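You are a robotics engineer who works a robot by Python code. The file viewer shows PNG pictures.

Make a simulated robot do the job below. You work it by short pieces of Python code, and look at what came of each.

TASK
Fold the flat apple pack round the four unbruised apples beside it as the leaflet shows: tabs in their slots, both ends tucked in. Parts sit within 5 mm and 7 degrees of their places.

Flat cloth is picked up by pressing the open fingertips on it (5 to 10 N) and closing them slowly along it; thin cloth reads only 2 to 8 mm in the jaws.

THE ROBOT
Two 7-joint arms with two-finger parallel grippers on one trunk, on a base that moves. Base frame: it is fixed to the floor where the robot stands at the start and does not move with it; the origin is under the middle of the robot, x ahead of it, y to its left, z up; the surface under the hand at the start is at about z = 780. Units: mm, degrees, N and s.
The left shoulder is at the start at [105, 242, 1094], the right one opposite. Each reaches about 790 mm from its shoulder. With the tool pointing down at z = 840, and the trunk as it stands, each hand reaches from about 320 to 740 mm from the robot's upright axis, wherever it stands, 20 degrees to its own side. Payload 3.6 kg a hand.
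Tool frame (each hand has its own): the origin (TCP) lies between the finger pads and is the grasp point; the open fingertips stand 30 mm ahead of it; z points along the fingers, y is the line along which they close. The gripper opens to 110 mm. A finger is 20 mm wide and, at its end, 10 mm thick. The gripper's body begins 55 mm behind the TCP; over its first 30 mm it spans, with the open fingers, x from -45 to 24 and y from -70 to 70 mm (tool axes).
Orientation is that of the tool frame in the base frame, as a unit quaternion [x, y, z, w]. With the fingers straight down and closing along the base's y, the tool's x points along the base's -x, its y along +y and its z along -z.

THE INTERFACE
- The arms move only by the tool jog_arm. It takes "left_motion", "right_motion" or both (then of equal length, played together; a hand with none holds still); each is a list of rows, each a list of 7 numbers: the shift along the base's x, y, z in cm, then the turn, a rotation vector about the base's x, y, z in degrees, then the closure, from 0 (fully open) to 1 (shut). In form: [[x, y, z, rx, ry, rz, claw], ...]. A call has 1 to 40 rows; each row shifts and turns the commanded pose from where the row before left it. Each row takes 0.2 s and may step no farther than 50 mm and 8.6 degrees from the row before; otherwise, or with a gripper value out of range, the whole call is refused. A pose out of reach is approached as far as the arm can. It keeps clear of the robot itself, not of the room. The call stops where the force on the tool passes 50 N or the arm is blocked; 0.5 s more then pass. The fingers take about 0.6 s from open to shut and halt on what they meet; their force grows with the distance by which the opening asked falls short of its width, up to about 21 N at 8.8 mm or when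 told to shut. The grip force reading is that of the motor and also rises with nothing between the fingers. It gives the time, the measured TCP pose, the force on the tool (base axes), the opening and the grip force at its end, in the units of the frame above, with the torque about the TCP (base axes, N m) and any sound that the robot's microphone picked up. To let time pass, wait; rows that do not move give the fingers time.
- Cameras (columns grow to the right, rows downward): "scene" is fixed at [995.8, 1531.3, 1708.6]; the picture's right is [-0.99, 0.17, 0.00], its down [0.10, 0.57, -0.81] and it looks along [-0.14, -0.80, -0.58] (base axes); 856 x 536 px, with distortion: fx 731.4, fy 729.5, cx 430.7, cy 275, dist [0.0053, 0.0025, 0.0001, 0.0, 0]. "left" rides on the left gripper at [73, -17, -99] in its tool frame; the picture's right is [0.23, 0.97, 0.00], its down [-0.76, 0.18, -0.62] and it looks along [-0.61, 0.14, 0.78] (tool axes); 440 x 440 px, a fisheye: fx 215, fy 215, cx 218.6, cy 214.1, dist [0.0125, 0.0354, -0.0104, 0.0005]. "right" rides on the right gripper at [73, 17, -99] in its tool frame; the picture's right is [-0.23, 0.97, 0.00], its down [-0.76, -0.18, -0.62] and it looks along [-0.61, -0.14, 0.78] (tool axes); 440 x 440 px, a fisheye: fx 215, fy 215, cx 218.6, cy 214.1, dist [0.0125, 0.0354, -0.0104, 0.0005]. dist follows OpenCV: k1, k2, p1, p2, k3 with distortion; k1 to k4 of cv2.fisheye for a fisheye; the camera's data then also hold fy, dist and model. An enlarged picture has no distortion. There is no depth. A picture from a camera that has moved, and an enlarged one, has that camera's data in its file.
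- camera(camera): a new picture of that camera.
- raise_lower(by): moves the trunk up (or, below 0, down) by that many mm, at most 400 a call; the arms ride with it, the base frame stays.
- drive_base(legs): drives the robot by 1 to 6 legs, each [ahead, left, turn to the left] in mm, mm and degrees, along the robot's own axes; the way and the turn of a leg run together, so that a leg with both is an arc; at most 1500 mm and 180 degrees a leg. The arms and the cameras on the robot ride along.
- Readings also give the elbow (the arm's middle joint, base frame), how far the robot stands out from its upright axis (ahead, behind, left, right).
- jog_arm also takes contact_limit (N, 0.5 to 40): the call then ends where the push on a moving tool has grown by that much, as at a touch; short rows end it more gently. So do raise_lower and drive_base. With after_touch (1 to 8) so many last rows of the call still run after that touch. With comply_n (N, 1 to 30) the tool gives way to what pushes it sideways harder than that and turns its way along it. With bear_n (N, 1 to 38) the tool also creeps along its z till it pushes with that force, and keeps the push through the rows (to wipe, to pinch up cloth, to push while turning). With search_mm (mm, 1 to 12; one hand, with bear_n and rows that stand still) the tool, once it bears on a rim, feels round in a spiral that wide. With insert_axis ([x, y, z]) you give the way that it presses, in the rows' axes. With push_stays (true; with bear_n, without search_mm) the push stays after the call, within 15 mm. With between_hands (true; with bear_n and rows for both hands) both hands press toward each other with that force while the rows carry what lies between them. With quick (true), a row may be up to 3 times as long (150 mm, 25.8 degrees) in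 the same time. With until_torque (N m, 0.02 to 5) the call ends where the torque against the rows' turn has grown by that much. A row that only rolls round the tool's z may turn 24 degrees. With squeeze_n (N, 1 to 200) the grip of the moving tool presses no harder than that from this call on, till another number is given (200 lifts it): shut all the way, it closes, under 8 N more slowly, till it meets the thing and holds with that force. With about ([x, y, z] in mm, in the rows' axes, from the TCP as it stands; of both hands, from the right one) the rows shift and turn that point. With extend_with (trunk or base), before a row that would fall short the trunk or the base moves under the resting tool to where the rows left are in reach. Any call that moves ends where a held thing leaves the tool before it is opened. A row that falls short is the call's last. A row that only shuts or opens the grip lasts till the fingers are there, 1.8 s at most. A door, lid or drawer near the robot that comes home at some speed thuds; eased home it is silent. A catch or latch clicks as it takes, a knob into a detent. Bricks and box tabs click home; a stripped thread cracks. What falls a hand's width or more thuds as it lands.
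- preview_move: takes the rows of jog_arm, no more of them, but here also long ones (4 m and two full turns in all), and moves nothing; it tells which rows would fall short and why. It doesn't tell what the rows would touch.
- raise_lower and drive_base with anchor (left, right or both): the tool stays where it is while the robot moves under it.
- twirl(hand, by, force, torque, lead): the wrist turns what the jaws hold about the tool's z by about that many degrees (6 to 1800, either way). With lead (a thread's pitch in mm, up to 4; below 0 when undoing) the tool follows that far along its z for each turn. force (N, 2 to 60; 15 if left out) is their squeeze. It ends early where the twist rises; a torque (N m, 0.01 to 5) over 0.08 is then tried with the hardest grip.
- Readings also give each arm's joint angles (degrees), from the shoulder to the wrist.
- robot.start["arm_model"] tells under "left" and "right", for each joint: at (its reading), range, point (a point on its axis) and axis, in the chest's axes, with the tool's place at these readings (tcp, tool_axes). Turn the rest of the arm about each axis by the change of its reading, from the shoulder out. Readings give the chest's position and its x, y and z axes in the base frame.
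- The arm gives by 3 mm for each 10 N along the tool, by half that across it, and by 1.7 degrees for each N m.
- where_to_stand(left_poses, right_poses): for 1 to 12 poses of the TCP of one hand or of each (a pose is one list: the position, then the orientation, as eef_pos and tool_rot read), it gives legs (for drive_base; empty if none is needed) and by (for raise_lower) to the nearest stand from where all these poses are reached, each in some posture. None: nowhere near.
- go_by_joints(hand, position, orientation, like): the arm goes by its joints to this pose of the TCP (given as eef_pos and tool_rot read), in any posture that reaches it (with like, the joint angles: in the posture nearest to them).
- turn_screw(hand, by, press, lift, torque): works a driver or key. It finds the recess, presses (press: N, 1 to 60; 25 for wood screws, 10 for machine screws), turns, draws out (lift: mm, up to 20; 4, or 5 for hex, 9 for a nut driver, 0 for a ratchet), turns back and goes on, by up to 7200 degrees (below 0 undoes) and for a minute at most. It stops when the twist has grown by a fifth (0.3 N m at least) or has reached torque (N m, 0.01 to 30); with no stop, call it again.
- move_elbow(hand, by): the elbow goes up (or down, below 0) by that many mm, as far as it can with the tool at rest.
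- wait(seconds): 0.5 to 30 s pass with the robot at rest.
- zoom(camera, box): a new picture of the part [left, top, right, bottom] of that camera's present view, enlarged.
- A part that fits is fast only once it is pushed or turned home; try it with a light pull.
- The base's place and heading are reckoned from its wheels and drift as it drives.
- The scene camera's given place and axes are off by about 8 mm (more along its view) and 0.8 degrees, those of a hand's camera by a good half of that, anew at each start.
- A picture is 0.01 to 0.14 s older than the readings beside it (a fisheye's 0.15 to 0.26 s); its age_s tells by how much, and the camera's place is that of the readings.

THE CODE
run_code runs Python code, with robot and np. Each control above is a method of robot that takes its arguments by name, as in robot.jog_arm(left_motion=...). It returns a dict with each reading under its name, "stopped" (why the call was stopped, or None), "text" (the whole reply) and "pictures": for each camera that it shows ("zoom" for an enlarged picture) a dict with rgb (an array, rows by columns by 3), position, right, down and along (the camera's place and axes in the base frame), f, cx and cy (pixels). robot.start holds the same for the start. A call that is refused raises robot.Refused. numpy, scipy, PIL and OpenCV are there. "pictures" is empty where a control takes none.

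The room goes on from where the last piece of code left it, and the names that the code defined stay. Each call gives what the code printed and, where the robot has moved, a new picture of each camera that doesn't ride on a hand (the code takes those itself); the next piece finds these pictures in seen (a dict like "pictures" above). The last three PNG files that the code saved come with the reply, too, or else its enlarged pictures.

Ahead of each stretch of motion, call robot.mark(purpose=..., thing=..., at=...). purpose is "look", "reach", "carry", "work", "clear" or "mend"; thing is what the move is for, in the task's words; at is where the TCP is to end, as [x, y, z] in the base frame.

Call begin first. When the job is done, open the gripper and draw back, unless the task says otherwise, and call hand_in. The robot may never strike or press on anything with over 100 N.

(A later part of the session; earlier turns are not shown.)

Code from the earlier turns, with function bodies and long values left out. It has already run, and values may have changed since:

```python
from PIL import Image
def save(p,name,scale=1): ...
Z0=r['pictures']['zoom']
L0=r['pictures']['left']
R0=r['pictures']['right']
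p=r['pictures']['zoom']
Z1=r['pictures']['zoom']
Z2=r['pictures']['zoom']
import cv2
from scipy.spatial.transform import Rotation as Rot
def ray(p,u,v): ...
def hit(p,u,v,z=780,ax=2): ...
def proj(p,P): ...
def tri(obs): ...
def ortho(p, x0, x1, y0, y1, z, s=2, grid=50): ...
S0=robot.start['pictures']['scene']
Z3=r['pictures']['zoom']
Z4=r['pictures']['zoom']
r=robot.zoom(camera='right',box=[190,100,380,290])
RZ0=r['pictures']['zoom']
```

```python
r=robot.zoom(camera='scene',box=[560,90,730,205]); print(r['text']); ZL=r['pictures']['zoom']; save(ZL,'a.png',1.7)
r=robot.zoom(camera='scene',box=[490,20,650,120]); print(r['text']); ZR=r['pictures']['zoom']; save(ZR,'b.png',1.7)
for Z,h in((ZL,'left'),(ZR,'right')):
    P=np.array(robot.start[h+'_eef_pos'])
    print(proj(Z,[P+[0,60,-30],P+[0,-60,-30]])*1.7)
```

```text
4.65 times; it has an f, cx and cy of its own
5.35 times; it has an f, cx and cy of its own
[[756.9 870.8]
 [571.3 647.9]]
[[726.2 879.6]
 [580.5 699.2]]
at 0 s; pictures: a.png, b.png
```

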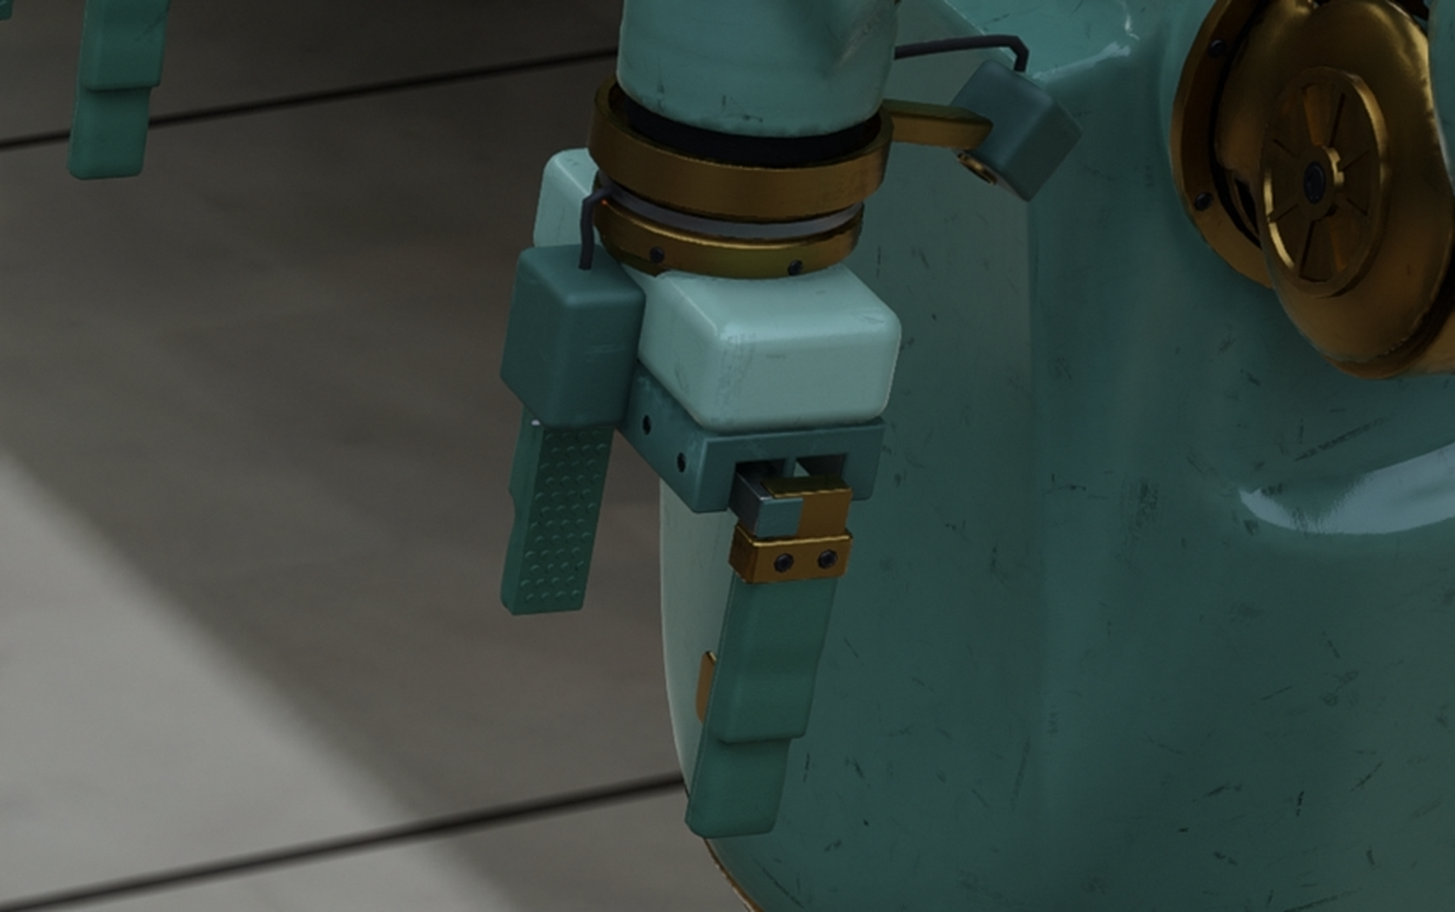

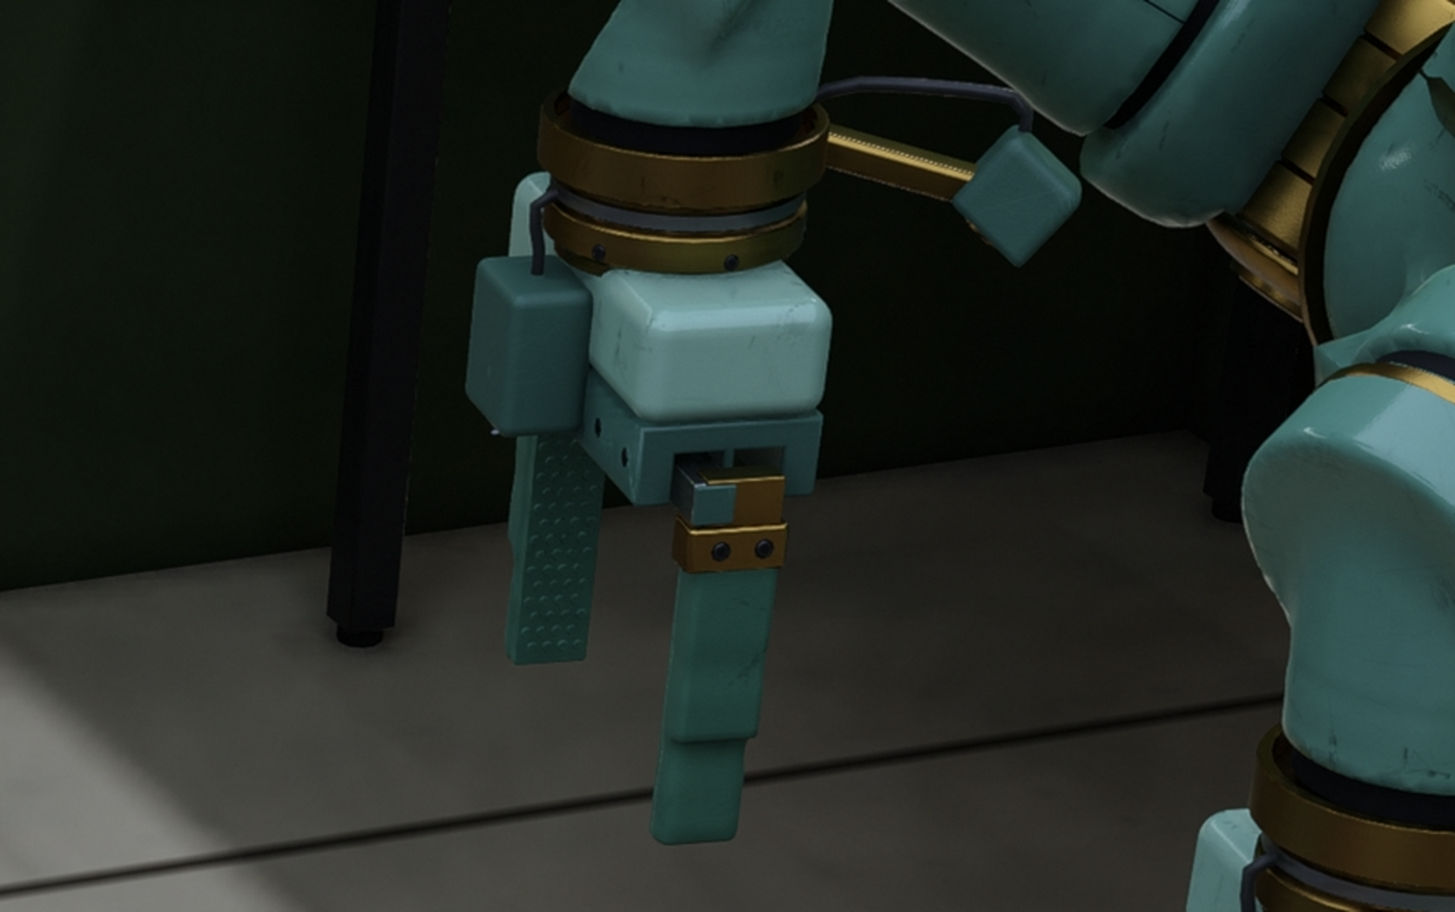

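```python
from scipy.optimize import least_squares
def corr(p,c):
    # c: 3 shift (camera axes), 3 rotvec deg (camera axes)
    Rm=np.stack([p['right'],p['down'],p['along']],1); U,_,Vt=np.linalg.svd(Rm); Rm=U@Vt
    q=dict(p); q['position']=np.array(p['position'])+Rm@c[:3]
    R2=Rm@Rot.from_rotvec(np.radians(c[3:6])).as_matrix()
    q['right'],q['down'],q['along']=R2.T
    return q
def TP(h,r): return np.array(r[h+'_eef_pos']),Rot.from_quat(r[h+'_tool_rot']).as_matrix()
def px(u,v,s): return np.array([(u+.5)/s-.5,(v+.5)/s-.5])
PL,RL=TP('left',robot.start);PR,RR=TP('right',robot.start)
fix=[('s',ZL,PL+RL@[0,65,30],px(737,835,1.7)),('s',ZL,PL+RL@[0,-55,30],px(547,612,1.7)),('s',ZR,PR+RR@[0,65,30],px(697,842,1.7)),('s',ZR,PR+RR@[0,-55,30],px(549,662,1.7)),
 ('r',RZ0,PR+RR@[10,55,30],px(529,405,2.5)),('r',RZ0,PR+RR@[-10,55,30],px(528,522,2.5)),('r',R0,PR+RR@[10,-55,30],px(289,377,2)),('r',R0,PR+RR@[-10,-55,30],px(309,416,2)),
 ('l',L0,PL+RL@[10,55,30],px(594,364,2)),('l',L0,PL+RL@[-10,55,30],px(575,405,2)),('l',L0,PL+RL@[10,-55,30],px(279,295,2)),('l',L0,PL+RL@[-10,-55,30],px(278,345,2))]
sh={'nR':[('s',Z2,px(770,183,1.5)),('r',RZ0,px(229,494,2.5)),('l',L0,px(102,348,2))],
'nL':[('s',Z2,px(1017,464,1.5)),('r',RZ0,px(647,339,2.5))],
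'eR1':[('s',Z2,px(629,78,1.5)),('r',RZ0,px(82,579,2.5))],
'eL1':[('s',Z2,px(1097,615,1.5)),('r',RZ0,px(865,292,2.5)),('l',L0,px(320,361,2))],
'tR1':[('s',Z2,px(554,51,1.5)),('r',RZ0,px(51,622,2.5))],
'tR2':[('s',Z2,px(164,120,1.5)),('r',RZ0,px(158,804,2.5))],
'tL1':[('s',Z2,px(1084,669,1.5)),('r',RZ0,px(932,307,2.5)),('l',L0,px(346,376,2))],
'tL2':[('s',Z2,px(638,765,1.5)),('r',RZ0,px(907,583,2.5))],
'eR0':[('s',Z2,px(727,190,1.5)),('r',RZ0,px(239,521,2.5))],
'eL0':[('s',Z2,px(976,473,1.5)),('r',RZ0,px(650,371,2.5))]}
names=list(sh)
def res(x):
    C=dict(s=x[0:6],r=x[6:12],l=x[12:18]); z=x[18]; out=[x[0:6]/[6,6,10,.6,.6,.6],x[6:12]/[3,3,4,.35,.35,.35],x[12:18]/[3,3,4,.35,.35,.35],[(z-783)/5]]
    for c,p,P,uv in fix: out.append((proj(corr(p,C[c]),P)[0]-uv)/1.5)
    for i,n in enumerate(names):
        for c,p,uv in sh[n]: out.append((proj(corr(p,C[c]),[x[19+2*i],x[20+2*i],z])[0]-uv)/0.8)
    return np.concatenate(out)
x0=np.concatenate([np.zeros(18),[783]]+[hit(sh[n][1][1],*sh[n][1][2],783)[:2] for n in names])
s=least_squares(res,x0); x=s.x
with np.printoptions(precision=2): print(x[:6],x[6:12],x[12:18],x[18],s.cost); print(s.fun[19:]); print(np.sqrt(np.diag(np.linalg.inv(s.jac.T@s.jac)))[:21])
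CAL=dict(scene=x[:6],right=x[6:12],left=x[12:18]); ZT=x[18]-3
for i,n in enumerate(names): print(n,x[19+2*i:21+2*i])
cs=lambda p:corr(p,CAL['scene'])
cc=[hit(cs(Z2),*px(u,v,1.5),ZT+3) for u,v in ((408,331),(664,283),(516,473),(779,421))]; print(cc,np.mean(cc,0))
for n,(u,v,w,hh) in dict(A=(410,223,201,190),B=(680,191,197,190),C=(802,410,211,203),D=(553,555,221,212),bad=(478,382,210,195)).items():
    P=hit(cs(Z1),*px(u,v,1.5),ZT+5+35); d=(P-cs(Z1)['position'])@cs(Z1)['along']; print(n,P,w/1.5*d/Z1['f'],hh/1.5*d/Z1['f'])
for u,v in ((468,783),(1060,617)): print('tray bottom',hit(cs(Z1),*px(u,v,1.5),ZT))
for zz in (40,45,50): print(zz,[hit(cs(Z1),*px(u,v,1.5),ZT+zz) for u,v in ((460,697),(1064,533),(749,47),(225,165))])
```

```text
[-3.11  2.82 -2.   -0.29  0.36  0.18] [-2.54  3.44  1.15  0.55 -0.12 -0.02] [ 0.34  2.36  4.38 -0.26 -0.03 -0.22] 780.9782954413841 11.198566051347093
[-0.47  0.52  0.39  0.69  0.23 -0.56  0.59 -0.77 -0.25 -0.53 -0.67  1.05  0.69 -0.44  0.98  1.01  0.16 -0.87 -0.68  0.14  0.47 -0.06  0.04  0.76
 -0.02  0.08  0.02 -0.08 -0.32  0.09 -0.12 -0.17  0.22 -0.21 -0.02 -0.11  0.13 -0.08 -0.1  -0.74  0.78  0.09  0.32  0.1  -0.05  0.41 -0.48 -0.09
  0.06  0.6  -0.86  0.28  0.15  0.11 -0.21  0.11 -0.05  0.3  -0.04  0.2  -0.33 -0.31  0.1   0.1  -0.12  0.26 -0.34 -0.29  0.41 -0.67]
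[4.35 3.43 5.13 0.12 0.14 0.14 0.68 0.59 0.91 0.14 0.21 0.13 0.88 0.9  1.32 0.24 0.21 0.23 1.01 0.86 1.24]
nR [533.2 -18.7]
nL [504.1 152.7]
eR1 [560.7 -92.8]
eL1 [504.6 232.2]
tR1 [ 580.7 -114.3]
tR2 [714.  -91.6]
tL1 [516.3 257.8]
tL2 [649.2 280.5]
eR0 [547.5 -16.9]
eL0 [517.3 155.2]
[array([663.8,  48.5, 781. ]), array([580.8,  34.7, 781. ]), array([649.3, 131.7, 781. ]), array([566.5, 117.7, 781. ])] [615.1  83.2 781. ]
A [949.4 387.8 818. ] 74.05708016944713 70.00420513529829
B [848.7 386.2 818. ] 73.3790984849603 70.77171935097692
C [825.3 516.9 818. ] 73.16629067537495 70.39221330379678
D [919.2 574.6 818. ] 73.27380985854629 70.28980855208964
bad [934.3 482.1 818. ] 73.45900151719457 68.2119299802521
tray bottom [955.8 633.8 778. ]
tray bottom [749.6 592.6 778. ]
40 [array([956.3, 634.8, 818. ]), array([750. , 594.1, 818. ]), array([808.5, 299.5, 818. ]), array([1014.6,  340.1,  818. ])]
45 [array([956.5, 639.9, 823. ]), array([751.4, 599.4, 823. ]), array([809.6, 306.4, 823. ]), array([1014.5,  346.8,  823. ])]
50 [array([956.8, 645. , 828. ]), array([752.8, 604.7, 828. ]), array([810.6, 313.4, 828. ]), array([1014.4,  353.6,  828. ])]
at 0 s; pictures: none, as the robot has not moved
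```

```python
pts={}
for n,(u,v) in dict(nR=(770,183),nL=(1017,464),fR=(223,285),fL=(432,583),eR1=(629,78),eR2=(142,165),tR1=(554,51),tR2=(164,120),eL1=(1097,615),eL2=(549,733),tL1=(1084,669),tL2=(638,765),eR0=(727,190),eL0=(976,473),eL00=(442,583)).items(): pts[n]=hit(cs(Z2),*px(u,v,1.5),ZT+3)
for n,(u,v) in dict(wR=(147,315),wL=(320,741),tab1=(258,628),tab2=(288,701),tab0=(302,700),tab00=(270,620),h2R=(489,254),h2L=(691,668),h1R=(1213,118),w2a=(635,323),w2b=(699,282),w2c=(789,294),w2d=(902,511),w2e=(837,555),w2f=(741,541),w1a=(1028,249),w1b=(1087,209),w1c=(1177,221),w1d=(1306,431),w1e=(1247,475),w1f=(1150,460)).items(): pts[n]=hit(cs(Z3),*px(u,v,1.7),ZT+3)
for n,(u,v) in dict(sa=(936,49),sb=(962,44),sc=(1051,147),sd=(1026,153),nL4=(1135,179),eL04=(1059,198),eL14=(1282,456),k1=(1273,459),k2=(1298,502),k3=(1256,552),k4=(452,725),k5=(351,706),k6=(304,661),k7=(294,663),k8=(101,397),k9=(80,397)).items(): pts[n]=hit(cs(Z4),*px(u,v,1.7),ZT+3)
d=(pts['wR']+pts['wL']-pts['nR']-pts['nL']); ang=np.degrees(np.arctan2(d[1],d[0])); print(ang)
O=np.mean(cc,0); O[2]=ZT
def Rz(a): return Rot.from_euler('z',a,degrees=True).as_matrix()
def Ry(a): return Rot.from_euler('y',a,degrees=True).as_matrix()
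def Rx(a): return Rot.from_euler('x',a,degrees=True).as_matrix()
F=Rz(ang)
W=lambda *p: O+F@np.array(p if len(p)==3 else p[0],float)
U=lambda P: F.T@(np.array(P,float)-O)
for n in pts: print(n,U(pts[n])[:2])
AP=dict(A=[949.4,387.8,818],B=[848.7,386.2,818],C=[825.3,516.9,818],D=[919.2,574.6,818],bad=[934.3,482.1,818])
for n in AP: print(n,U(AP[n]))
print('tray',[U(p) for p in ([956.3,634.8,818],[750,594.1,818],[808.5,299.5,818],[1014.6,340.1,818])])
for n,(u,v) in dict(t1=(267,201),t2=(387,535),t3=(507,161),t4=(855,513),st1=(514,338),st2=(654,503),st3=(750,461)).items(): print(n,U(hit(cs(S0),u,v,ZT)))
for zz in (250,275,300): print(zz,[U(hit(cs(S0),u,v,ZT+zz)) for u,v in ((546,217),(717,369))])
Rdown=np.diag([-1.,1,-1])
def pose(P,Rm): return list(map(float,P))+list(map(float,Rot.from_matrix(Rm).as_quat()))
for tilt in (0,20,35):
    Rm=F@Ry(-tilt)@Rdown
    r=robot.where_to_stand(left_poses=[pose(np.array(AP[n])+[0,0,10],Rm) for n in 'ABCD']+[pose(W(-42,-42,45),Rm)],right_poses=[pose(W(0,-200,30),F@Rdown)]); print(tilt,r['text'])
```

```text
9.562716970982018
nR [-97.7 -86.9]
nL [-97.9  87.1]
fR [ 85.7 -86.5]
fL [86.1 87.5]
eR1 [ -82.8 -164.4]
eR2 [  84.6 -164.4]
tR1 [ -66.9 -189.3]
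tR2 [  68.4 -189.2]
eL1 [-84.  165.7]
eL2 [ 83.3 166.8]
tL1 [-68.4 188.5]
tL2 [ 66.4 188.9]
eR0 [-83.2 -87.5]
eL0 [-84.5  87.5]
eL00 [83.5 88.4]
wR [421.8 -86.8]
wL [420.8  87. ]
tab1 [424.3  42.4]
tab2 [424.   70.7]
tab0 [421.2  71.3]
tab00 [421.3  40.3]
h2R [343.1 -85.8]
h2L [341.5  87.7]
h1R [169.2 -86.6]
w2a [319.  -46.4]
w2b [301.1 -58.1]
w2c [283.2 -46.3]
w2d [283.3  46.2]
w2e [301.1  57.6]
w2f [319.2  45.5]
w1a [226.7 -46.3]
w1b [208.9 -58.2]
w1c [191.  -46.2]
w1d [190.7  46.2]
w1e [208.4  58.2]
w1f [226.6  45.5]
sa [-85.1  39. ]
sb [-89.8  39. ]
sc [-89.8  72.7]
sd [-85.1  73. ]
nL4 [-98.4  86.1]
eL04 [-84.2  87.1]
eL14 [-84.2 166.2]
k1 [-82.5 166.5]
k2 [-80.8 178.5]
k3 [-68.4 188.5]
k4 [ 66.5 188.9]
k5 [ 78.9 179.2]
k6 [ 81.1 165.9]
k7 [ 82.7 165.8]
k8 [83.3 88.5]
k9 [86.4 87.3]
A [380.3 244.9  40. ]
B [280.7 260.   40. ]
C [279.4 392.8  40. ]
D [381.5 434.1  40. ]
bad [381.1 340.4  40. ]
tray [array([428.1, 487.3,  40. ]), array([217.9, 481.4,  40. ]), array([226.7, 181.2,  40. ]), array([436.7, 187. ,  40. ])]
t1 [ 464.2 -276.2    0. ]
t2 [462.6 746.   -0. ]
t3 [-195.7 -272.4    0. ]
t4 [-205.5  945.4    0. ]
st1 [103.4 411.9   0. ]
st2 [ 66.4 829.5   0. ]
st3 [-124.1  812.5    0. ]
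250 [array([ 49.1, 389.5, 250. ]), array([ 12.8, 818.5, 250. ])]
275 [array([ 70.1, 425.4, 275. ]), array([ 35.1, 838.7, 275. ])]
300 [array([ 91.1, 461.4, 300. ]), array([ 57.5, 858.9, 300. ])]
0 legs: [[300.0, 225.0, 0.0], [0.0, 0.0, -30.0]]
by: 100.0
20 legs: [[225.0, 150.0, 0.0], [0.0, 0.0, -30.0]]
by: 0.0
35 legs: [[150.0, 75.0, 0.0], [0.0, 0.0, -15.0]]
by: -100.0
at 0 s; pictures: scene
```

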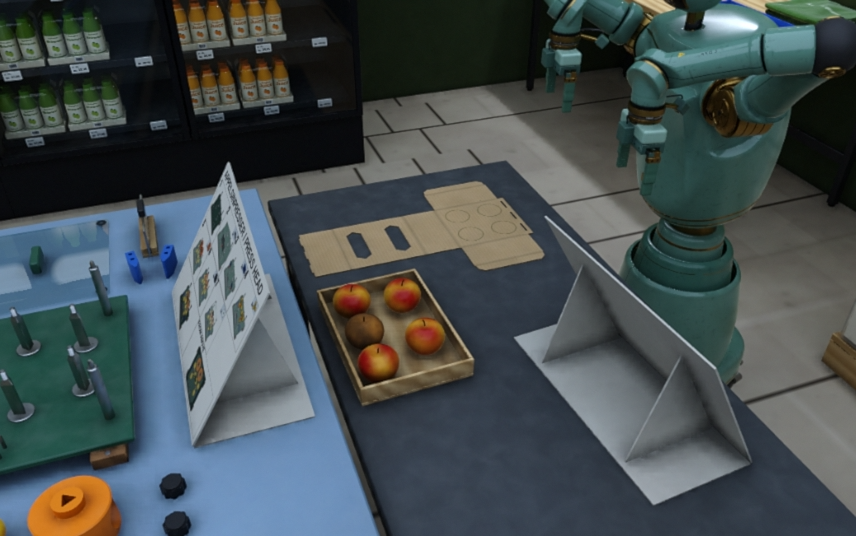

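```python
AM=robot.start['arm_model']
def fk(h,q):
    m=AM[h]; Rm=np.eye(3); t=np.zeros(3); P=[]
    for i in range(7):
        p=np.array(m['point'][i]); a=np.array(m['axis'][i]); a=a/np.linalg.norm(a)
        P.append(Rm@p+t)
        Ri=cv2.Rodrigues(a*np.radians(q[i]-m['at'][i]))[0]
        t=t+Rm@(p-Ri@p); Rm=Rm@Ri
    return Rm@np.array(m['tcp'])+t, Rm@np.array(m['tool_axes']).T, np.array(P)
def chest(r): return np.array(r['chest position']),np.array(r['chest axes']).T
cp,cR=chest(robot.start)
for h in ('left','right'):
    t,Rm,P=fk(h,AM[h]['at']); print(cp+cR@t,cR@Rm,(P@cR.T+cp))
def ik(h,P,Rm,q0,ch,wreg=0.02):
    cp,cR=ch; Pt=cR.T@(P-cp); Rt=cR.T@Rm; rg=np.array(AM[h]['range'])
    def f(q):
        t,R2,_=fk(h,q); return np.concatenate([t-Pt,3*np.degrees(Rot.from_matrix(R2@Rt.T).as_rotvec()),wreg*(q-q0)])
    s=least_squares(f,np.clip(q0,rg[:,0]+3.1,rg[:,1]-3.1),bounds=(rg[:,0]+3,rg[:,1]-3),max_nfev=60)
    return s.x,np.linalg.norm(s.fun[:6]),fk(h,s.x)[2]@cR.T+cp
r=robot.zoom(camera='scene',box=[420,60,856,400]); ZB=cs(r['pictures']['zoom']); im=ZB['rgb'].copy()
im=cv2.resize(im,None,fx=1.7,fy=1.7,interpolation=cv2.INTER_CUBIC)
for z,rad,cx in ((780,100,0),(900,150,35),(1000,150,60),(500,170,0),(650,100,0)):
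    th=np.linspace(0,2*np.pi,80); uv=proj(ZB,np.stack([cx+rad*np.cos(th),rad*np.sin(th),0*th+z],1))*1.7
    cv2.polylines(im,[uv.astype(np.int32)],True,(255,255,0),1); cv2.putText(im,f'{z} r{rad}',tuple(uv[0].astype(int)),0,.5,(255,0,0),1)
Image.fromarray(im).save('a.png')
for dx in (35,40,45,50,55,60):
    print(dx,robot.preview_move(left_motion=[[dx,-7,-19,0,0,0,0]])['text'])
```

```text
[ 358.7  310.1 1022.5] [[-1. -0.  0.]
 [-0.  1.  0.]
 [-0.  0. -1.]] [[ 104.8  172.8 1093.4]
 [ 104.8  240.9 1093.4]
 [ 105.6  311.  1155.3]
 [ 136.   471.3 1303.4]
 [ 220.9  428.7 1285.4]
 [ 358.5  309.9 1212.4]
 [ 358.5  310.  1157.4]]
[ 410.1  -26.4 1055.8] [[-1. -0. -0.]
 [-0.  1.  0.]
 [ 0.  0. -1.]] [[ 104.9 -174.5 1093.3]
 [ 104.9 -242.5 1093.3]
 [ 182.7 -272.1 1136. ]
 [ 373.  -313.5 1239.1]
 [ 402.4 -222.1 1250.5]
 [ 410.1  -26.5 1245.8]
 [ 410.1  -26.4 1190.8]]
35 left hand would fall short: row 1 (row 1: joint 1, 2 at its end (1 is at the shoulder); short by 95.0 mm and 0.0 degrees; the last pose is in reach with the trunk moved by -100.0 mm; with extend_with the robot looks for a place from which the rows are in reach)
40 left hand would fall short: row 1 (row 1: joint 1, 2 at its end (1 is at the shoulder); short by 141.0 mm and 0.0 degrees; the last pose is in reach with the trunk moved by -150.0 mm; with extend_with the robot looks for a place from which the rows are in reach)
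45 left hand would fall short: row 1 (row 1: joint 1, 2 at its end (1 is at the shoulder); short by 187.0 mm and 0.0 degrees; no clear posture reaches the last pose from here; it does with the base 100.0 mm ahead and 0.0 to the left and the trunk moved by -150.0; with extend_with the robot looks for a place from which the rows are in reach)
50 left hand would fall short: row 1 (row 1: joint 1, 2 at its end (1 is at the shoulder); short by 234.0 mm and 0.0 degrees; no clear posture reaches the last pose from here; it does with the base 200.0 mm ahead and 0.0 to the left; with extend_with the robot looks for a place from which the rows are in reach)
55 left hand would fall short: row 1 (row 1: joint 1, 2 at its end (1 is at the shoulder); short by 282.0 mm and 0.0 degrees; no clear posture reaches the last pose from here; it does with the base 200.0 mm ahead and 0.0 to the left and the trunk moved by -150.0; with extend_with the robot looks for a place from which the rows are in reach)
60 left hand would fall short: row 1 (row 1: joint 1, 2 at its end (1 is at the shoulder); short by 331.0 mm and 0.0 degrees; no clear posture reaches the last pose from here; it does with the base 300.0 mm ahead and 0.0 to the left; with extend_with the robot looks for a place from which the rows are in reach)
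at 0 s; pictures: scene, a.png
```

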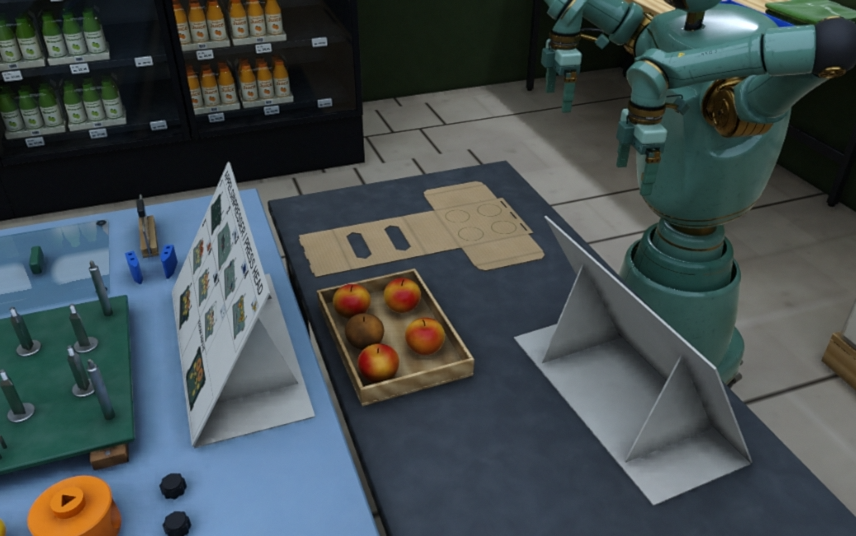

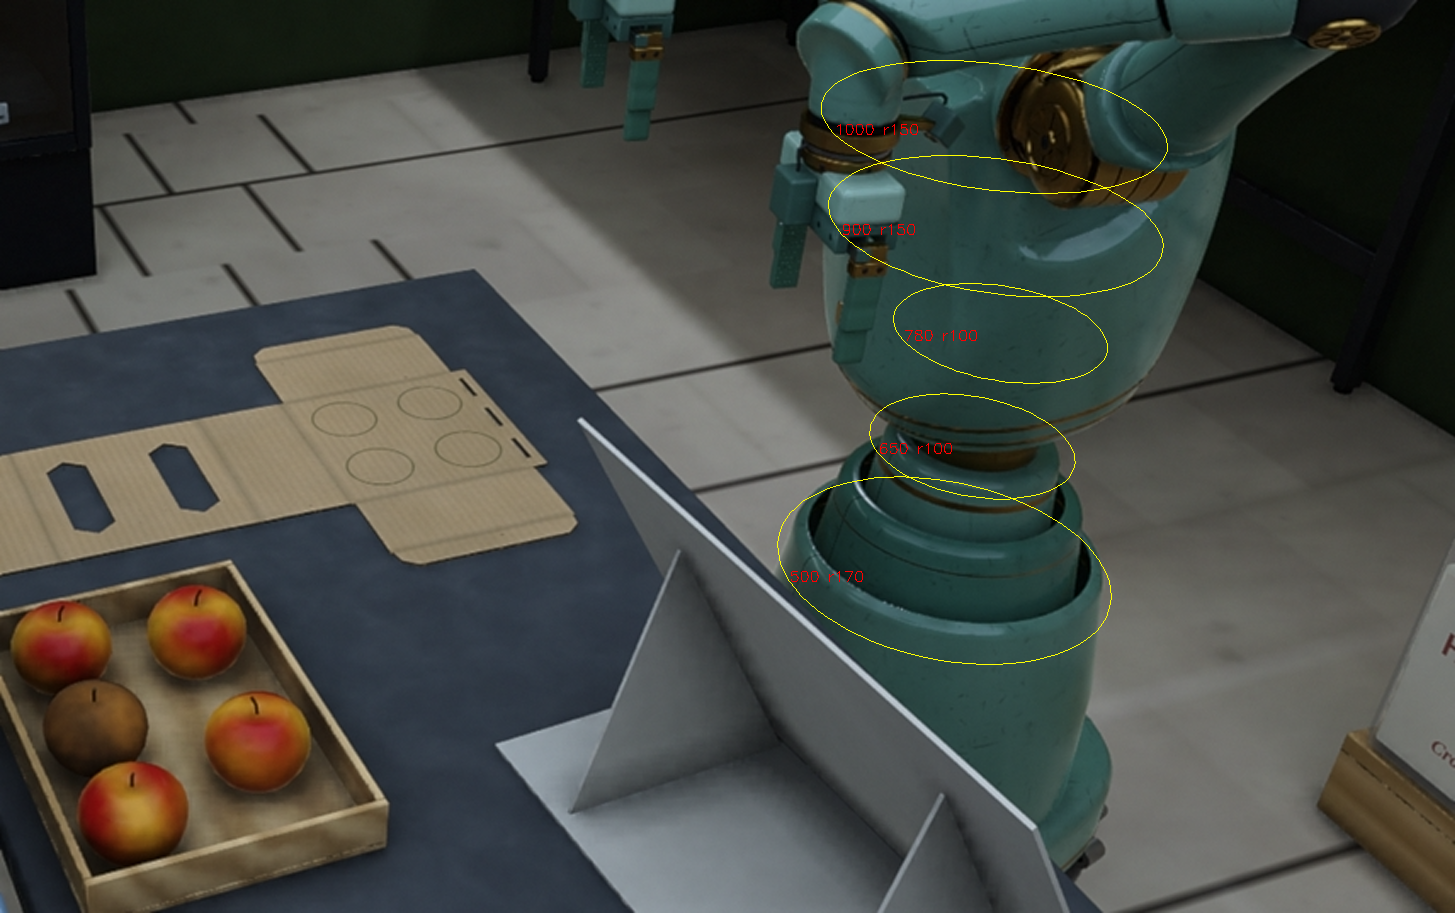

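```python
cr=lambda p:corr(p,CAL['right']); cl=lambda p:corr(p,CAL['left'])
r=robot.zoom(camera='right',box=[120,0,290,170]); p=cr(r['pictures']['zoom']); save(p,'a.png',2); RB=p
print(hit(cr(R0),*px(396,217,2),0),hit(cl(L0),*px(246,193,2),0),hit(cl(L0),*px(720,238,2),0))
print(tri([(cr(R0),*px(396,217,2)),(cl(L0),*px(246,193,2))]))
a=ortho(cr(R0),-200,700,-500,500,100,0.8,100); b=ortho(cl(L0),-200,700,-500,500,100,.8,100)
Image.fromarray(np.hstack([a,b])).save('b.png')
r=robot.zoom(camera='left',box=[255,165,355,265]); p=cl(r['pictures']['zoom']); save(p,'c.png',2); LS=p
```

```text
[ 508.9 -167.4    0. ] [ 519.5 -167.7    0. ] [ 297.8 1127.     0. ]
(array([ 512.9, -165.5,    7.1]), [5.139053928026052, 5.139053928026029])
at 0 s; pictures: a.png, b.png, c.png
```

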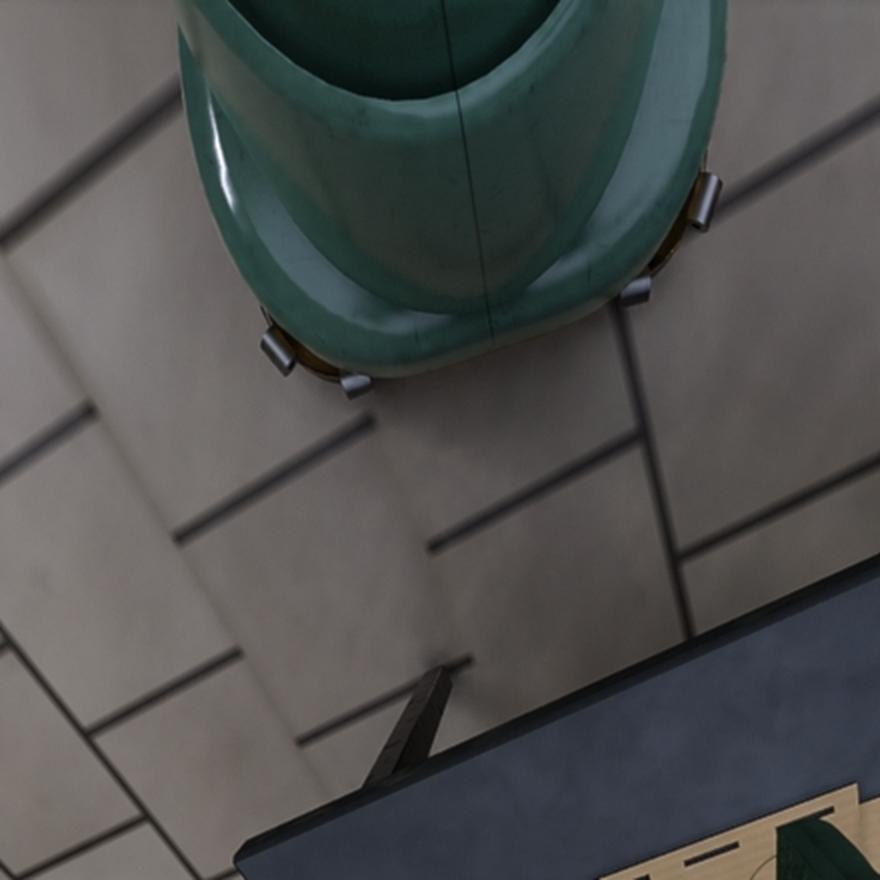

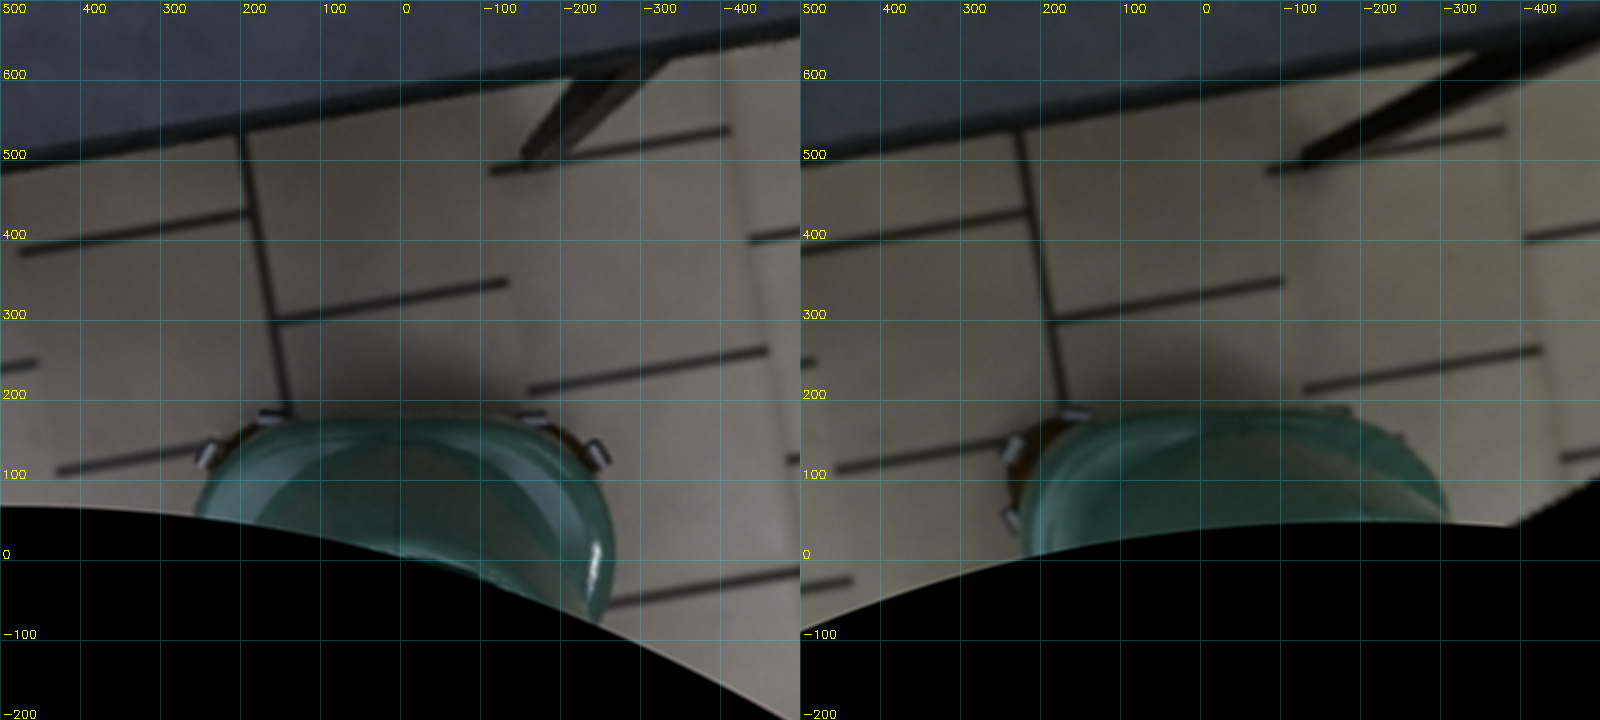

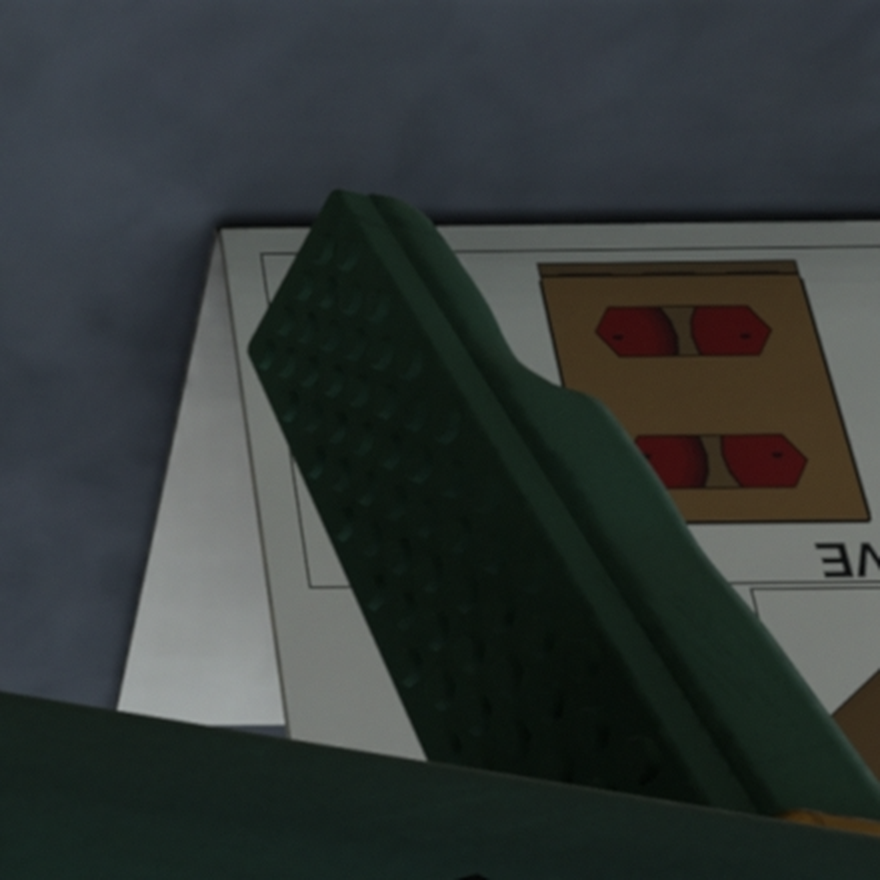

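```python
print('stand foot',U(hit(LS,*px(217,229,2),ZT+3)))
def chest_at(x,y,hd):
    r0=np.array([1.8,2.6,0]); Rm=Rz(hd); return np.array([x,y,0])+Rm@(cp-r0),Rm@cR
CH=chest_at(206,14,-10.4)
def TR(yaw,tilt=0): return F@Rz(yaw)@Ry(-tilt)@Rdown
def arm_sols(h,P,Rm,ch,n=24):
    # all solutions over elbow swivel (numeric, arm then wrist)
    cp_,cR_=ch; m=AM[h]; rg=np.array(m['range']); out=[]
    rs=np.random.RandomState(0)
    for k in range(n):
        q0=rg[:,0]+rs.rand(7)*(rg[:,1]-rg[:,0])
        q,e,Ps=ik(h,P,Rm,q0,ch,0.002)
        if e<1.5: out.append((q,Ps))
    return out
sp=np.array([[-88+(70+88)*a-35*b,400+20*a+415*b,272*a] for a in np.linspace(0,1,20) for b in np.linspace(0,1,30)])
def clear(Ps):
    A=np.array([U(p) for p in Ps]); seg=[A[1]+(A[3]-A[1])*t for t in np.linspace(0,1,12)]+[A[3]+(A[5]-A[3])*t for t in np.linspace(0,1,12)]
    return min(np.linalg.norm(sp-s,axis=1).min() for s in seg)
import time; t0=time.time()
for n,P,Rm in (('D',W(371,426,62),TR(40,30)),('C',W(274,388,62),TR(45,20)),('pNL',W(-47,37,62),TR(45,20)),('bridge',W(255,20,30),TR(90,0)),('bridge2',W(255,20,30),TR(-90,0))):
    print(n)
    for q,Ps in sorted(arm_sols('left',P,Rm,CH,20),key=lambda a:(a[0][5]>0,a[1][3][2])): print('  ',q.round(0),U(Ps[3]).round(0),round(clear(Ps)))
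print(time.time()-t0)
```

```text
stand foot [-85.8 396.5   3. ]
D
   [ 65.  32.  22.  49.  18. -94.  50.] [ 28. 277. 173.] 133
   [ 64.  33.  21.  49.  20. -94.  51.] [ 27. 280. 173.] 129
   [ 63.  35.  15.  49.  25. -95.  54.] [ 24. 291. 174.] 120
   [ 64.  49. -18.  49.  52. -91.  67.] [ 11. 342. 200.] 71
   [ 67.  53. -30.  49.  60. -88.  70.] [  9. 355. 215.] 60
   [ 69.  55. -38.  49.  64. -86.  72.] [  9. 360. 224.] 56
   [ 84.  15.  74.  49. -41. -74.  20.] [ 63. 196. 226.] 184
   [ 67.  27.  32.  49. 132.  92. 169.] [ 34. 258. 174.] 149
   [ 75.  20.  53.  49. 114.  85. 162.] [ 50. 221. 192.] 173
   [  71.   56.  -44.   49. -161.   84. -156.] [  9. 364. 231.] 54
   [  71.   56.  -44.   49. -161.   84. -156.] [  9. 364. 231.] 54
   [  78.   59.  -59.   49. -151.   79. -151.] [ 10. 370. 249.] 49
   [ 91.  14.  88.  49.  87.  66. 158.] [ 70. 188. 253.] 186
   [ 116.   55. -144.   49.  -95.   52. -135.] [ 30. 351. 335.] 80
   [ -61.  128.   26.   49.  -85.   48. -135.] [ 35. 342. 345.] 90
C
   [  53.   20.   36.   81.   29. -131.   64.] [ -6. 235. 108.] 153
   [  56.   16.   41.   81.   22. -128.   58.] [  1. 216. 113.] 160
   [  67.    7.   57.   81.   -5. -115.   37.] [ 25. 160. 145.] 171
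   [  43.   62.  -15.   81.   82. -113.   99.] [-50. 409. 195.] 25
   [  56.   71.  -40.   81.   88. -101.  100.] [-48. 428. 242.] 21
   [ 93.  -1.  91.  81. -51. -81.   7.] [ 60. 107. 258.] 177
   [115.   5. 119.  81. -88. -51.  -4.] [ 68. 134. 363.] 174
   [-36. 134.  -6.  81. 128. -39.  81.] [ 11. 341. 432.] 113
   [ 49.  26.  29.  81. 123. 133. 155.] [-17. 266. 106.] 134
   [ 55.  18.  39.  81. 112. 129. 147.] [ -2. 222. 111.] 158
   [  49.   68.  -28.   81. -161.  106. -147.] [-50. 422. 223.] 23
   [  49.   68.  -28.   81. -161.  106. -147.] [-50. 422. 223.] 23
   [  70.   75.  -60.   81. -145.   94. -136.] [-46. 432. 268.] 21
   [  74.   75.  -66.   81. -143.   92. -135.] [-45. 433. 274.] 21
   [104.   1. 104.  81.  76.  67. 143.] [ 67. 112. 309.] 176
   [ -35.  126.    3.   81.  -88.   48. -116.] [ -2. 371. 414.] 95
pNL
   [  88.   33.  -94.  141.  128. -146. -128.] [ 64. 234. 239.] 184
   [ 130.   16. -132.  141.  105.  -82. -153.] [ 51. 152. 433.] 304
   [  93.   32.  -99.  141. -161.  138.  -58.] [ 69. 230. 260.] 189
   [  98.   32. -103.  141. -155.  130.  -52.] [ 72. 225. 280.] 195
bridge
   [  68.  -20.   37.   69.    9. -136.  136.] [-28.  17. 158.] 344
   [  68.  -20.   37.   69.    9. -136.  136.] [-28.  17. 158.] 344
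   [ 105.   32. -112.   69.  123.  -84.  169.] [ 74. 227. 311.] 197
   [ 119.  -20.  143.   69. -110.  -64.   98.] [  9.   3. 372.] 362
   [  61.   -6.   11.   69.  102.  152. -143.] [-13.  78. 126.] 310
   [  62.   12.  -17.   69.  141.  149. -119.] [ 15. 156. 132.] 251
   [  64.  -14.   25.   69.   93.  144. -146.] [-22.  42. 140.] 331
   [  68.  -20.   37.   69.   87.  136. -146.] [-28.  17. 158.] 344
   [  76.   29.  -56.   69. -161.  121.  -81.] [ 51. 224. 196.] 192
   [  76.   30.  -57.   69. -160.  120.  -81.] [ 52. 225. 198.] 191
   [  86.   33.  -76.   69. -140.  107.  -70.] [ 63. 236. 237.] 182
   [  88.   34.  -81.   69. -135.  104.  -68.] [ 65. 237. 247.] 181
   [  92.   34.  -87.   69. -128.  100.  -66.] [ 68. 237. 260.] 182
   [  96.   34.  -94.   69. -122.   95.  -63.] [ 70. 236. 275.] 184
   [ 112.   29. -125.   69.  -92.   75.  -58.] [ 75. 214. 338.] 217
bridge2
   [  68.  -20.   37.   69.    9. -136.  -44.] [-28.  17. 158.] 344
   [  68.  -20.   37.   69.    9. -136.  -44.] [-28.  17. 158.] 344
   [  69.   24.  -41.   69.   96. -132.    3.] [ 39. 205. 167.] 209
   [  72.   27.  -48.   69.   99. -126.    2.] [ 45. 216. 181.] 200
   [  79.   31.  -62.   69.  104. -116.    0.] [ 55. 229. 209.] 188
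   [  81.   32.  -66.   69.  105. -114.   -0.] [ 57. 231. 216.] 186
   [  82.   32.  -68.   69.  106. -112.   -1.] [ 59. 233. 220.] 185
   [ 61.  -4.   8.  69. 106. 154.  38.] [-10.  88. 124.] 303
   [ 65. -16.  28.  69.  91. 143.  34.] [-24.  36. 143.] 334
   [ 65.  18. -29.  69. 161. 141.  75.] [ 27. 183. 147.] 228
   [ 68. -20.  37.  69.  87. 136.  34.] [-28.  17. 158.] 344
   [  80.   31.  -65.   69. -151.  114.  104.] [ 57. 231. 215.] 186
   [ 100.   33. -103.   69. -114.   90.  119.] [ 72. 233. 291.] 188
   [119. -20. 143.  69.  35.  64.  63.] [  9.   3. 372.] 362
   [119. -20. 144.  69.  35.  64.  64.] [ 10.   4. 373.] 362
10.434662342071533
at 0 s; pictures: none, as the robot has not moved
```

```python
print('sign',[hit(cs(S0),u,v,0) for u,v in ((823,358),(855,384))])
S1=W(-420,295,0); print(S1)
CH=chest_at(S1[0],S1[1],ang+25)
print(U(CH[0]+CH[1]@np.array(AM['right']['point'][1])), U(CH[0]+CH[1]@np.array(AM['right']['tcp'])))
q=np.array(AM['right']['at'])
seq=(('B',W(281,260,62),TR(0,-5)),('NL',W(-42,42,58),TR(-45,-5)),('NL2',W(-42,42,58),TR(45,-5)),('C',W(274,388,62),TR(45,20)),('NR',W(-47,-47,58),TR(45,20)),('A',W(375,240,62),TR(45,20)),('FL',W(37,37,58),TR(45,20)),('D',W(371,426,62),TR(40,33)),('FR',W(33,-51,58),TR(45,33)))
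for n,P,Rm in seq:
    print(n)
    ss=sorted([a for a in arm_sols('right',P,Rm,CH,24) if a[0][5]>0],key=lambda a:(a[1][3][2]))
    for q,Ps in ss[::max(1,len(ss)//5)]: print('  ',q.round(0),U(Ps[3]).round(0),round(clear(Ps)))
```

```text
sign [array([-661.1,  -65. ,    0. ]), array([-688. ,   68.1,   -0. ])]
[151.9 304.3 778. ]
[-223.   116.4  315.3] [-37.7 441.3 277.8]
B
   [ 71.  -5.  28.  62.  80. 161. 109.] [ 21. 243. 166.] 170
   [ 70.  25. -27.  62. 161. 149. 155.] [ 59. 113. 178.] 260
   [  91.   39.  -79.   62. -133.  112. -169.] [ 82.  67. 264.] 272
   [ 111.   36. -119.   62.  -95.   89. -161.] [ 88.  79. 335.] 270
   [ 118.   32. -136.   62.  -78.   80. -161.] [ 86.  97. 364.] 266
NL
NL2
C
   [ 60.  -8.   9.  76. 130. 128. 110.] [-21. 256. 120.] 138
   [ 61.  10. -17.  76. 161. 123. 134.] [ 19. 178. 126.] 170
   [ 63. -20.  27.  76. 114. 123. 101.] [-42. 305. 143.] 100
   [  79.   31.  -62.   76. -149.   95.  169.] [ 72. 100. 211.] 178
   [ 118.   28. -130.   76.  -90.   50. -169.] [ 86. 123. 366.] 175
   [ 118.   28. -130.   76.  -90.   50. -169.] [ 86. 123. 366.] 175
   [ 118.   28. -130.   76.  -90.   50. -169.] [ 86. 123. 366.] 175
   [ 118.   28. -130.   76.  -90.   50. -169.] [ 86. 123. 366.] 175
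   [ 118.   28. -130.   76.  -90.   50. -169.] [ 86. 123. 366.] 175
NR
   [ 85.  13. 106. 140.  41. 161. -66.] [ 71. 144. 210.] 274
   [ -63.   29.   69.  140. -124.   86.  125.] [-377. -147.  246.] 404
   [ 98.  17. 109. 140.  59. 131. -47.] [ 88. 130. 275.] 290
   [108.  21. 110. 140.  66. 114. -40.] [ 90. 112. 327.] 312
   [123.  26. 111. 140.  72.  93. -33.] [ 78.  79. 395.] 354
   [  72.  139. -103.  140.  -99.   36.  144.] [-299. -167.  426.] 404
   [167.  39. 105. 140.  80.  42. -21.] [-33. -34. 514.] 404
A
   [ 69.  15.   8.  53. 155. 115. 108.] [ 52. 153. 169.] 263
   [ 69.  17.   3.  53. 161. 114. 111.] [ 53. 141. 170.] 274
   [ 82.  -5.  59.  53. 108. 107.  87.] [ 45. 244. 214.] 172
   [  87.   41.  -70.   53. -125.   82.  146.] [ 77.  52. 252.] 325
   [  96.   42.  -92.   53. -107.   73.  150.] [ 82.  50. 283.] 326
   [104.  -7. 108.  53.  75.  80.  87.] [ 55. 260. 307.] 164
   [114.  -1. 134.  53.  56.  65.  93.] [ 65. 236. 351.] 200
   [117.   2. 144.  53.  46.  59.  97.] [ 69. 220. 365.] 219
FL
   [ 81. -13.  94. 140.  53. 161. -33.] [ 17. 276. 191.] 138
   [ 88. -12.  99. 140.  64. 144. -23.] [ 31. 278. 227.] 139
   [ 91. -12. 101. 140.  67. 138. -20.] [ 36. 277. 243.] 141
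   [  92.  118. -102.  140. -122.   60.  169.] [-207. -196.  335.] 404
   [121.  -1. 120. 140.  82.  92.  -9.] [ 61. 225. 393.] 230
   [  37.  121.  -66.  140. -116.   29. -169.] [-144. -157.  445.] 404
   [  28.  123.  -60.  140. -118.   22. -162.] [-127. -142.  465.] 404
   [  11.  130.  -52.  140. -143.   10. -126.] [ -91. -101.  498.] 404
   [167.  34. 133. 140. 106.  23. -14.] [-25.  -5. 526.] 404
D
   [ 73.  -1.   3.  45. 161.  86. 139.] [ 31. 242. 180.] 158
   [ 73.  -2.   4.  45. 160.  86. 138.] [ 30. 243. 180.] 157
   [  85.   19.  -64.   45. -139.   68.  169.] [ 74. 169. 231.] 197
   [103. -20. 115.  45.  83.  56. 114.] [ 16. 318. 300.] 93
   [112. -13. 144.  45.  60.  43. 120.] [ 33. 297. 334.] 116
FR
   [ -26.   26.   66.  128. -140.  113.  103.] [-304.  -98.  101.] 404
   [ -63.   40.   66.  128. -107.   66.  126.] [-323. -174.  253.] 404
   [ 94.  16. 108. 128.  49. 155. -51.] [ 85. 134. 258.] 286
   [101.  19. 110. 128.  57. 140. -42.] [ 89. 124. 291.] 297
   [113.  23. 113. 128.  64. 120. -33.] [ 88. 100. 347.] 326
   [  76.  130. -102.  128.  -74.   29.  126.] [-262. -185.  393.] 404
   [167.  43. 112. 128.  69.  52.  -9.] [-30. -51. 497.] 404
   [-13. 137. -68. 128.  69.  52.  -9.] [-31. -51. 497.] 404
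at 0 s; pictures: none, as the robot has not moved
```

```python
robot.mark(purpose='reach',thing='apples and flat apple pack',at=[590,270,1021])
r=robot.drive_base(legs=[[231,-42,0]]); print(r['text']); last=r
L1=robot.camera(camera='left')['pictures']['left']; R1=robot.camera(camera='right')['pictures']['right']
Image.fromarray(np.hstack([L1['rgb'],R1['rgb']])).resize((1760,880),Image.LANCZOS).save('a.png')
```

```text
time_s: 3.6
left_eef_pos: [586.0, 267.1, 1022.8]
left_tool_rot: [0.0, 1.0, 0.0, 0.0]
left_ft_force: [-1.1, 0.2, 0.7]
left_wrist_torque: [0.0, -0.02, 0.0]
left_opening: 110.2
left_gripper_force: 0.1
left_joint angles: [13.1, 131.5, 10.3, 134.1, 150.1, -80.6, 63.9]
left_elbow: [365.2, 430.7, 1305.1]
right_eef_pos: [637.7, -68.7, 1056.6]
right_tool_rot: [0.0, 1.0, 0.0, -0.001]
right_ft_force: [0.2, -0.4, -0.6]
right_wrist_torque: [0.01, -0.01, 0.02]
right_opening: 110.1
right_gripper_force: 0.1
right_joint angles: [132.5, 18.4, -92.4, 107.0, -96.2, 107.6, -126.7]
right_elbow: [600.3, -354.6, 1237.0]
trunk travel left (down, up): [-211.0, 552.0]
robot x, y, heading: [227.2, -44.0, -0.3]
stands out: [470.0, 308.0, 550.0, 365.0]
chest position: [312.1, -43.6, 1098.2]
chest axes: [[0.9711, -0.0019, -0.2385], [0.0019, 1.0, 0.0001], [0.2385, -0.0005, 0.9711]]
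at 4 s; pictures: scene, a.png
```

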